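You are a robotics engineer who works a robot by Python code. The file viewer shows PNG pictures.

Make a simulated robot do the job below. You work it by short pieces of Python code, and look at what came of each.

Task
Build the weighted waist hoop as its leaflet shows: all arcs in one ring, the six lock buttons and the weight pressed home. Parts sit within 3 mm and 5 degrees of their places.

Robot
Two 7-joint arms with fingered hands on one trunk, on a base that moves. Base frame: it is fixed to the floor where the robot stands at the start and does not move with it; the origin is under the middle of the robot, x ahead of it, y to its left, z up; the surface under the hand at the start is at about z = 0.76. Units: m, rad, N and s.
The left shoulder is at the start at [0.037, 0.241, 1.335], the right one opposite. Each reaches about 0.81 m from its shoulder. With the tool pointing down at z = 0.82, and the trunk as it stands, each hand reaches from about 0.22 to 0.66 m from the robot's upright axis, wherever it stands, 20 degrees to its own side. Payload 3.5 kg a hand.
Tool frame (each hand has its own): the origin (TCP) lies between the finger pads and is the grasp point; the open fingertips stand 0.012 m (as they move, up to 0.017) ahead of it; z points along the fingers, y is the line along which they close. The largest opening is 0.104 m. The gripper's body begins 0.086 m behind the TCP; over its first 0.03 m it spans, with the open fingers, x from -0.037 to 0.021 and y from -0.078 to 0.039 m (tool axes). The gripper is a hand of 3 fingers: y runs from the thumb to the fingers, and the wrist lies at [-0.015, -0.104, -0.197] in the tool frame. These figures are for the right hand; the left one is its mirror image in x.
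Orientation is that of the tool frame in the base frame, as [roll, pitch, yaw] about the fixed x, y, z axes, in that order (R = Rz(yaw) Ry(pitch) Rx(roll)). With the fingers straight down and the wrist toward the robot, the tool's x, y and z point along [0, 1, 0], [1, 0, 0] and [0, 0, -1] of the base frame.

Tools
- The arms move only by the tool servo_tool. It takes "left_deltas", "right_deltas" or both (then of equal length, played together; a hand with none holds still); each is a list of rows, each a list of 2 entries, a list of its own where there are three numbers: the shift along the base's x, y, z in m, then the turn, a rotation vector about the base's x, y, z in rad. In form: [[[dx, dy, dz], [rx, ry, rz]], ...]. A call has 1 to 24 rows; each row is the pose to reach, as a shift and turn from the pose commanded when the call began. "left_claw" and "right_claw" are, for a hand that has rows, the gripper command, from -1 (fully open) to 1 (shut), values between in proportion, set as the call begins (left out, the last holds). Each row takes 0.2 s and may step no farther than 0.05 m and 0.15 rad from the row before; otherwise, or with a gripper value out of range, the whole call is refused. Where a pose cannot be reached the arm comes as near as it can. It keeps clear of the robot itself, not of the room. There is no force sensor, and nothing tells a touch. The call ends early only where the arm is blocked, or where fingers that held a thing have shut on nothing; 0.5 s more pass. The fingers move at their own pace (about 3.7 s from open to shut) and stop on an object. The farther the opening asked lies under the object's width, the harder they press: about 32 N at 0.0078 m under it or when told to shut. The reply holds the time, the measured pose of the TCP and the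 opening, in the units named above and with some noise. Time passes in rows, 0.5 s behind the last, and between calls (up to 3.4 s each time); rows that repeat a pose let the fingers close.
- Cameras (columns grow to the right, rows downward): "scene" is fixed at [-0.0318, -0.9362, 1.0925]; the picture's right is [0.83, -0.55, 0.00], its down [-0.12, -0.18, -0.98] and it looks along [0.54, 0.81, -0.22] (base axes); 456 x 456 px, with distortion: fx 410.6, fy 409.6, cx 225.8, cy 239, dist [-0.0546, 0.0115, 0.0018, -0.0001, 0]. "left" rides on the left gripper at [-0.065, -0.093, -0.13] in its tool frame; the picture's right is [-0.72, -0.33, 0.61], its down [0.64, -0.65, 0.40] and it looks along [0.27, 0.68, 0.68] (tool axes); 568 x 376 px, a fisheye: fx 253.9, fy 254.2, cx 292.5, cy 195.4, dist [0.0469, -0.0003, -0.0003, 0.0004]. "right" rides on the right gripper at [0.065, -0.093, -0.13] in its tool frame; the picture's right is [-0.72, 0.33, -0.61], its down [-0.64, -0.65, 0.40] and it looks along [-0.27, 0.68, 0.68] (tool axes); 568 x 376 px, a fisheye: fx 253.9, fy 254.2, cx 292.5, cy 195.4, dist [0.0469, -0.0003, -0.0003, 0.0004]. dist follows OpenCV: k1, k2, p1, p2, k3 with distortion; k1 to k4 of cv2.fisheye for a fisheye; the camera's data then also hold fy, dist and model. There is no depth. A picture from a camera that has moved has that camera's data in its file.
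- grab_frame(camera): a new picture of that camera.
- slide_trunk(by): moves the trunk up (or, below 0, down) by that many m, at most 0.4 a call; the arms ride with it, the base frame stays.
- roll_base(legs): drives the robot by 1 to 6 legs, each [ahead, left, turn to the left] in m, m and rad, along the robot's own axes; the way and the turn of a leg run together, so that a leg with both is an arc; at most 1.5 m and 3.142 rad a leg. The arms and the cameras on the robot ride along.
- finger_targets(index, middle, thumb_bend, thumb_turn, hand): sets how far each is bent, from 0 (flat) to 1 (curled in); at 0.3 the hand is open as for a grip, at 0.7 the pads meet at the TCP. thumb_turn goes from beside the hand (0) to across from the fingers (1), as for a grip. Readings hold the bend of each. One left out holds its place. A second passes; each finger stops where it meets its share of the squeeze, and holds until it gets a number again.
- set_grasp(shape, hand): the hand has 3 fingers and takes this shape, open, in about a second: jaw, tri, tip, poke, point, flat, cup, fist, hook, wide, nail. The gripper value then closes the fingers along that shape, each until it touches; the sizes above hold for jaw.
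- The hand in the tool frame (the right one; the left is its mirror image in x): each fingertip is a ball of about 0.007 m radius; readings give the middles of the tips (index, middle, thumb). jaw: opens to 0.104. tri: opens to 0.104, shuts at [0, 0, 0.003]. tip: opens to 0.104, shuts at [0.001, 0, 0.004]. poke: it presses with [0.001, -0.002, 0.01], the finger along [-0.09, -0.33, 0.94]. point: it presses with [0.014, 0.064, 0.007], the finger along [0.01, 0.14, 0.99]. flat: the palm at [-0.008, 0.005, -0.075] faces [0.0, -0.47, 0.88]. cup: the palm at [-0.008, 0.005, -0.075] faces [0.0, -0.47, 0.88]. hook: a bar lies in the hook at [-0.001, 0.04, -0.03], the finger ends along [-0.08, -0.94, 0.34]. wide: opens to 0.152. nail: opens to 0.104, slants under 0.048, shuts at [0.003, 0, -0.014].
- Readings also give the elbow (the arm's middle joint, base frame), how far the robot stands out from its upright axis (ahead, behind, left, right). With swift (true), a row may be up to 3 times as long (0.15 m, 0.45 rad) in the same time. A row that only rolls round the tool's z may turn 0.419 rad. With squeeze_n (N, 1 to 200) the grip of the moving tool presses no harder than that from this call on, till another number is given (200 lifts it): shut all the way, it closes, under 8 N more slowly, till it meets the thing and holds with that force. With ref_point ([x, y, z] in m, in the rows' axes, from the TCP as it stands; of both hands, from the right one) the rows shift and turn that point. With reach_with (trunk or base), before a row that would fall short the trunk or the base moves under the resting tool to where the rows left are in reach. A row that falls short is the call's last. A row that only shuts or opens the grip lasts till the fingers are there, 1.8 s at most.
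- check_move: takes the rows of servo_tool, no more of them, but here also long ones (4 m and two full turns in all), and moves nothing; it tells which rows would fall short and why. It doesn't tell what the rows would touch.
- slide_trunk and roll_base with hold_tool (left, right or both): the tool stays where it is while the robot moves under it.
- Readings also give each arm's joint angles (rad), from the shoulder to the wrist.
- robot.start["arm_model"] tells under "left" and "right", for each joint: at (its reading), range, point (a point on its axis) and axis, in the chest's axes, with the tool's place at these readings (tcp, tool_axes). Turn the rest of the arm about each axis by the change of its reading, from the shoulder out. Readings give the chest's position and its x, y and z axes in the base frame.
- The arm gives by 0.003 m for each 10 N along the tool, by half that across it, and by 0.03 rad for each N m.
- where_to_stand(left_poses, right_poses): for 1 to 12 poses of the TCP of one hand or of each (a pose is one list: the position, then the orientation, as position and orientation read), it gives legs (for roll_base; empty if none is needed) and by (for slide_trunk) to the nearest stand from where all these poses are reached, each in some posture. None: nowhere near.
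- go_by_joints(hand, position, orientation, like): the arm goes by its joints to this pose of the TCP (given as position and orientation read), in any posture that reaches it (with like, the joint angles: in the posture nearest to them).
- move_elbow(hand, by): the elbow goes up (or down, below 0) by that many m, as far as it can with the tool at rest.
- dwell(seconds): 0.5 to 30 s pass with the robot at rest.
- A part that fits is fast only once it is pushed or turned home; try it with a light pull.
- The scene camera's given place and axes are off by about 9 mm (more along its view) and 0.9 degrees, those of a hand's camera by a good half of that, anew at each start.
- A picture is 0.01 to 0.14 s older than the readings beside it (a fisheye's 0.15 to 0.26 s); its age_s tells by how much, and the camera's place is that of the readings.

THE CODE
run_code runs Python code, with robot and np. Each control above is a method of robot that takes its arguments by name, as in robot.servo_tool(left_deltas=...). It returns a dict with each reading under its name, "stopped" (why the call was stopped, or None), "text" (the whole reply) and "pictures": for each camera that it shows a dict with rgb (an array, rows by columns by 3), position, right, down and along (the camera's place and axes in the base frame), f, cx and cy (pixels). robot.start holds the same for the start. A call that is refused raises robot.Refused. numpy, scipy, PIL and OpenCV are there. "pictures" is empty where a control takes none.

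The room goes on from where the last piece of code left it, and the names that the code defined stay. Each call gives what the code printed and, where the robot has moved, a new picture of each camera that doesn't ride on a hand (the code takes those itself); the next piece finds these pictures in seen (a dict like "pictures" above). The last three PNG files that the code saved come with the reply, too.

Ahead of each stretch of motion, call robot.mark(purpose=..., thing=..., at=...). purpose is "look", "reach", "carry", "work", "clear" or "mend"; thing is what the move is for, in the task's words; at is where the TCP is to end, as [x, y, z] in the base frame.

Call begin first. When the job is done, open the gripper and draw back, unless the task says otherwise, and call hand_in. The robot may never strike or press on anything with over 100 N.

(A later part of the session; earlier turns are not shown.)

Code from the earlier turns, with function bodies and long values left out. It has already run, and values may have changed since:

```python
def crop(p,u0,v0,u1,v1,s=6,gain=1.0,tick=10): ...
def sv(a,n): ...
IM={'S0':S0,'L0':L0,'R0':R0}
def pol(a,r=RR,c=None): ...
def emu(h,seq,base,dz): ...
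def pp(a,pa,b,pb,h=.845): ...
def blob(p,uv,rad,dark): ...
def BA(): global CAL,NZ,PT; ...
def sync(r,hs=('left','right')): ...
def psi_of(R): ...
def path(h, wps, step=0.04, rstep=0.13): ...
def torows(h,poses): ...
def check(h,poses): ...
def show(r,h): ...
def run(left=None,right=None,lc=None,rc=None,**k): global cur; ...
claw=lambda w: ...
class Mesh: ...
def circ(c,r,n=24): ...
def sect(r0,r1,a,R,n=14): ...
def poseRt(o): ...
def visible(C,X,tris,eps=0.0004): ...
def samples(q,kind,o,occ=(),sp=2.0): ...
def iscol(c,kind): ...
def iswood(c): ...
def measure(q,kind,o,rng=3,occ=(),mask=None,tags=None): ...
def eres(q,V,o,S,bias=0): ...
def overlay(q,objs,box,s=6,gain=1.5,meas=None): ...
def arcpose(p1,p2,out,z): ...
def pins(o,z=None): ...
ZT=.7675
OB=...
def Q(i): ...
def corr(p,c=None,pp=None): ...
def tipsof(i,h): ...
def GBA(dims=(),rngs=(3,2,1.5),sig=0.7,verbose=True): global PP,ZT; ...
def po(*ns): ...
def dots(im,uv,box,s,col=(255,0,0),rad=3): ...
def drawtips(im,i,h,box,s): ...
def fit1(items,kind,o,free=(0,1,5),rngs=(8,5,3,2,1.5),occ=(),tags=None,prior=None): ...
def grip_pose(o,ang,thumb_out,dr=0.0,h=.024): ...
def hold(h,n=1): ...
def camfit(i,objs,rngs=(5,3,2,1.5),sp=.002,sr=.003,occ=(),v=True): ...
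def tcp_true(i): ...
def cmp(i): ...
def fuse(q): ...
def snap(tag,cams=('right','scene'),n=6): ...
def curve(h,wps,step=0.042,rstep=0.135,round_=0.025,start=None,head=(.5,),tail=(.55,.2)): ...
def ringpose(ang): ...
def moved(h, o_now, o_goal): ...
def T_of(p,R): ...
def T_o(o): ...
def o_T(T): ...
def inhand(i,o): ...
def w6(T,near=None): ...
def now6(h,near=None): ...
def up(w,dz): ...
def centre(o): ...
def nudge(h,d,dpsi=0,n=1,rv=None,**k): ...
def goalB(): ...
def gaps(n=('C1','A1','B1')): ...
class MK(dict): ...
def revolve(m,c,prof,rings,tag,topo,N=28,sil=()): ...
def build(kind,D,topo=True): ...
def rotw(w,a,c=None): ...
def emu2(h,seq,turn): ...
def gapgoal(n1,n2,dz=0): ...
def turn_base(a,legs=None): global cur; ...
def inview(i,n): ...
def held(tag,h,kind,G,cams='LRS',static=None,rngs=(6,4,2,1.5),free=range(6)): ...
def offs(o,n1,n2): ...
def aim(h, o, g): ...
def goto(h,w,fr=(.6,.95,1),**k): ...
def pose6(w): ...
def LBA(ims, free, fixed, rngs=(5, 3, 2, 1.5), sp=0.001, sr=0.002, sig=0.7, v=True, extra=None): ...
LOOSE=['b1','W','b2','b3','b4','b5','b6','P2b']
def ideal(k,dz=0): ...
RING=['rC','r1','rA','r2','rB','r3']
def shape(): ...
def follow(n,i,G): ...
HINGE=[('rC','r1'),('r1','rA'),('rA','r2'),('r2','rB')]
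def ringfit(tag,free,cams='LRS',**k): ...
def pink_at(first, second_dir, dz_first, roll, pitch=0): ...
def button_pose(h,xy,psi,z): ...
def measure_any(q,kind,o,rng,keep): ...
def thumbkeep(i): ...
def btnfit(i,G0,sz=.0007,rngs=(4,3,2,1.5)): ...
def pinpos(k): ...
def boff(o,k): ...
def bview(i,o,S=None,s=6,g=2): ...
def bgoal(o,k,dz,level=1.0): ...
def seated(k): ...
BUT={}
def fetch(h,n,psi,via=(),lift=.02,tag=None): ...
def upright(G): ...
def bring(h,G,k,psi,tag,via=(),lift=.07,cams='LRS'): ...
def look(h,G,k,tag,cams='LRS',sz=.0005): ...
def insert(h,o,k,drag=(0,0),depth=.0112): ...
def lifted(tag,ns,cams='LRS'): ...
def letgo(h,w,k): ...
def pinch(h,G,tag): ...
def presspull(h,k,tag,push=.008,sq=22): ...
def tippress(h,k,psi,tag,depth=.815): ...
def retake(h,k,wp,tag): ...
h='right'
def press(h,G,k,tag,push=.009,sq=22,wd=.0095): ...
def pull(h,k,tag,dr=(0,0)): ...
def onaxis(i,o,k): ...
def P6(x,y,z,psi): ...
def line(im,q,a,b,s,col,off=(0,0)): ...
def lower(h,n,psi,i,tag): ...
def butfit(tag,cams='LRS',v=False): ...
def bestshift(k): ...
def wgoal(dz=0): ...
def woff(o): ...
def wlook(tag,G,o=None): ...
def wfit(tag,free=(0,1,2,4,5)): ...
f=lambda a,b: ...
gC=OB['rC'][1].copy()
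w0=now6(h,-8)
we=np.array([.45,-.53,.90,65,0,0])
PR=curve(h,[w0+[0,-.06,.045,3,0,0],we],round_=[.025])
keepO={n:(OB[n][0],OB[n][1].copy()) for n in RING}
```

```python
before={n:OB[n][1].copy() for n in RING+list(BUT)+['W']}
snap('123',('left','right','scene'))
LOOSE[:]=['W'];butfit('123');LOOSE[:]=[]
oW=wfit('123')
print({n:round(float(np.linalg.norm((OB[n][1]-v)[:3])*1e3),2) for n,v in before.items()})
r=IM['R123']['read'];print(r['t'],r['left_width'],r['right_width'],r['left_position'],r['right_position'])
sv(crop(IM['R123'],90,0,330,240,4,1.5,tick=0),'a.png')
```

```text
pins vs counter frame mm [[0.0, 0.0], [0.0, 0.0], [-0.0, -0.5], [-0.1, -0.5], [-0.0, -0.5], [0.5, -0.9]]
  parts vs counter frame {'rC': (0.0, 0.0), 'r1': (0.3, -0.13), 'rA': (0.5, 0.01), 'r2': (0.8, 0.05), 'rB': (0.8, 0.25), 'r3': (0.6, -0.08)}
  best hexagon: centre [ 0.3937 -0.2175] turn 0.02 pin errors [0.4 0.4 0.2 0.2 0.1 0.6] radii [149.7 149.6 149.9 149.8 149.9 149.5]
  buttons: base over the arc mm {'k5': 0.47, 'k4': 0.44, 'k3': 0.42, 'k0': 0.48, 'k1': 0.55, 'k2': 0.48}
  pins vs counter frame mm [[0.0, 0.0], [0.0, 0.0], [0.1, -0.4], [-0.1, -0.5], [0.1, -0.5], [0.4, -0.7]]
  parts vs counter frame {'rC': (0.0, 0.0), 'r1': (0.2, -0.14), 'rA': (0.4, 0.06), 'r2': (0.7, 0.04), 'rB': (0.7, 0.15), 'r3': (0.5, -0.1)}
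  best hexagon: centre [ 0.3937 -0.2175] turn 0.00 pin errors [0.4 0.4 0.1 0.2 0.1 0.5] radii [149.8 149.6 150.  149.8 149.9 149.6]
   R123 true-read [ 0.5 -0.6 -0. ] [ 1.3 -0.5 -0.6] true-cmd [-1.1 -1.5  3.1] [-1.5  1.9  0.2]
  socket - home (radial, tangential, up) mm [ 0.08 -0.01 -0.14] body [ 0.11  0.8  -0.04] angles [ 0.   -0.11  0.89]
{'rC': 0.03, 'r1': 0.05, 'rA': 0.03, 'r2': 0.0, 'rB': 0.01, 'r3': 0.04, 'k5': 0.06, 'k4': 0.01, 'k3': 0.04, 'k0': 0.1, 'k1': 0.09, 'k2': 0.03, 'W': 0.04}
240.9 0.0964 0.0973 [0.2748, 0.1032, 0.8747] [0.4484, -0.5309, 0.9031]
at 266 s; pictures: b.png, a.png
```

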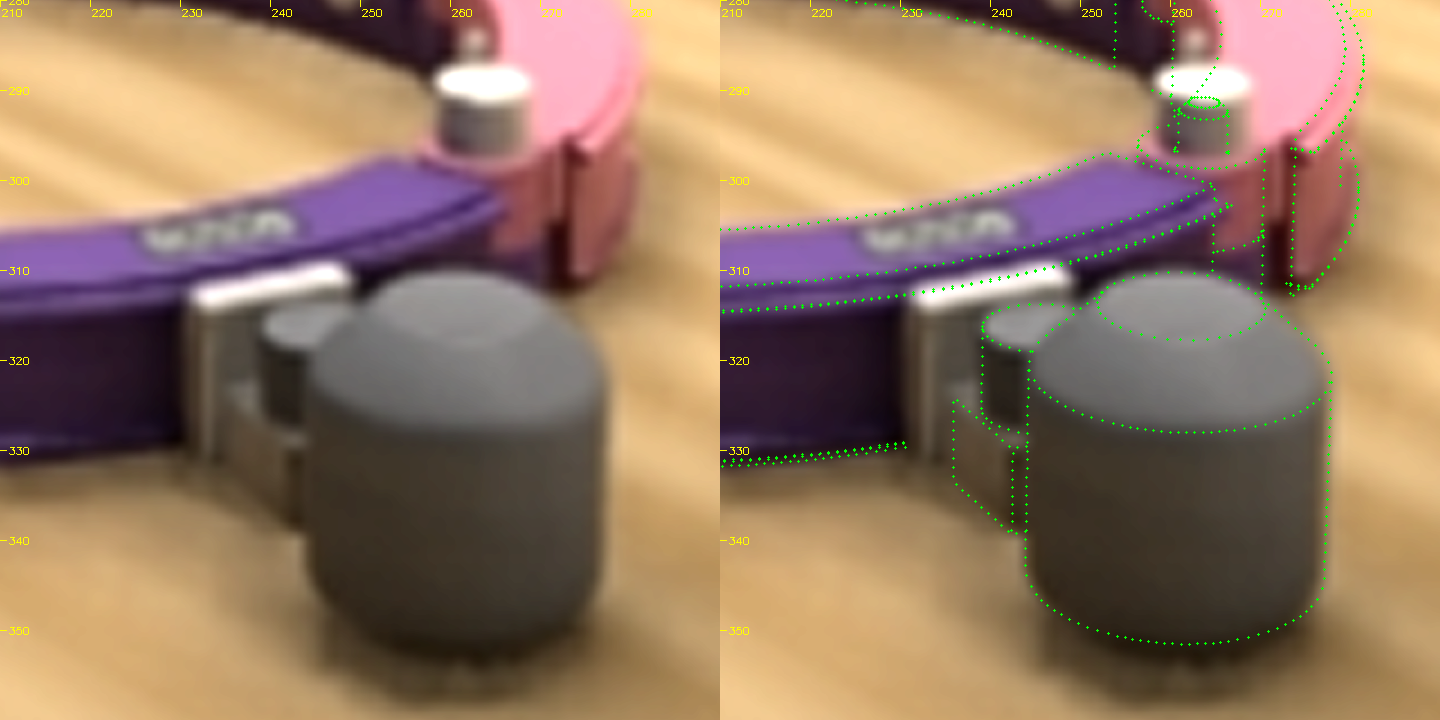

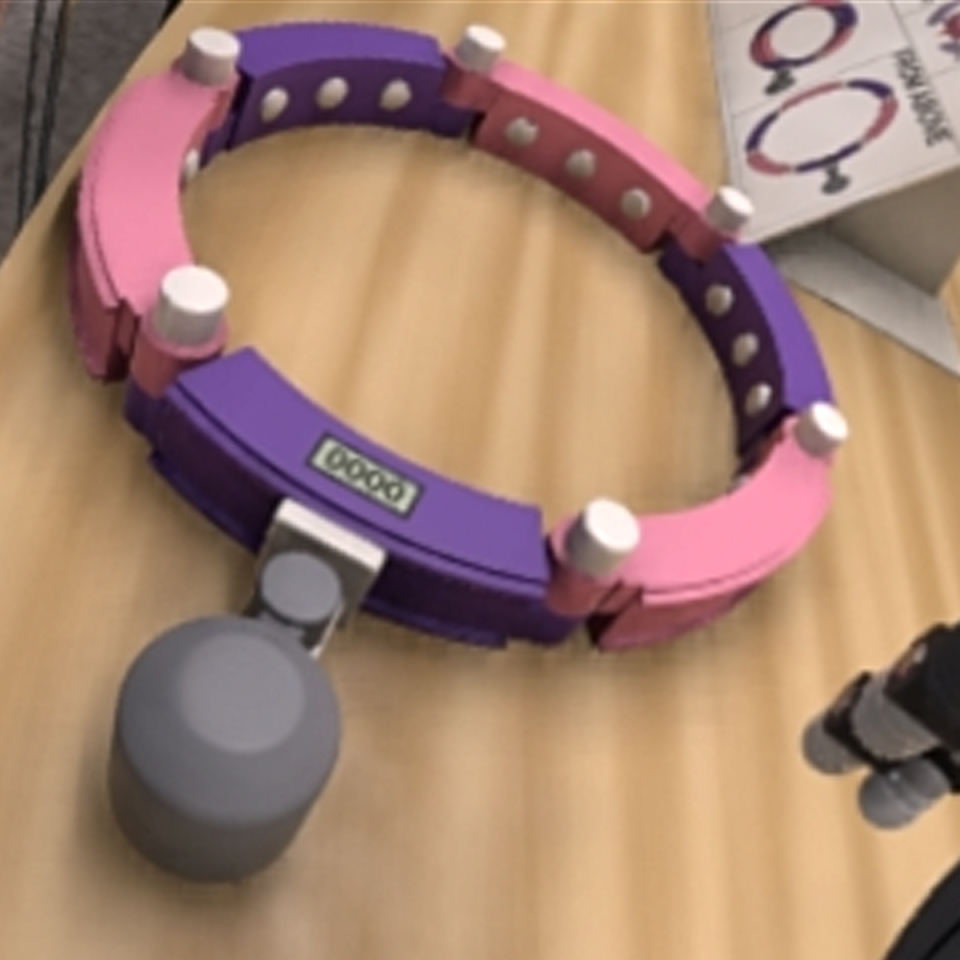

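Request:
hand_in()

```text
Handed in.
```

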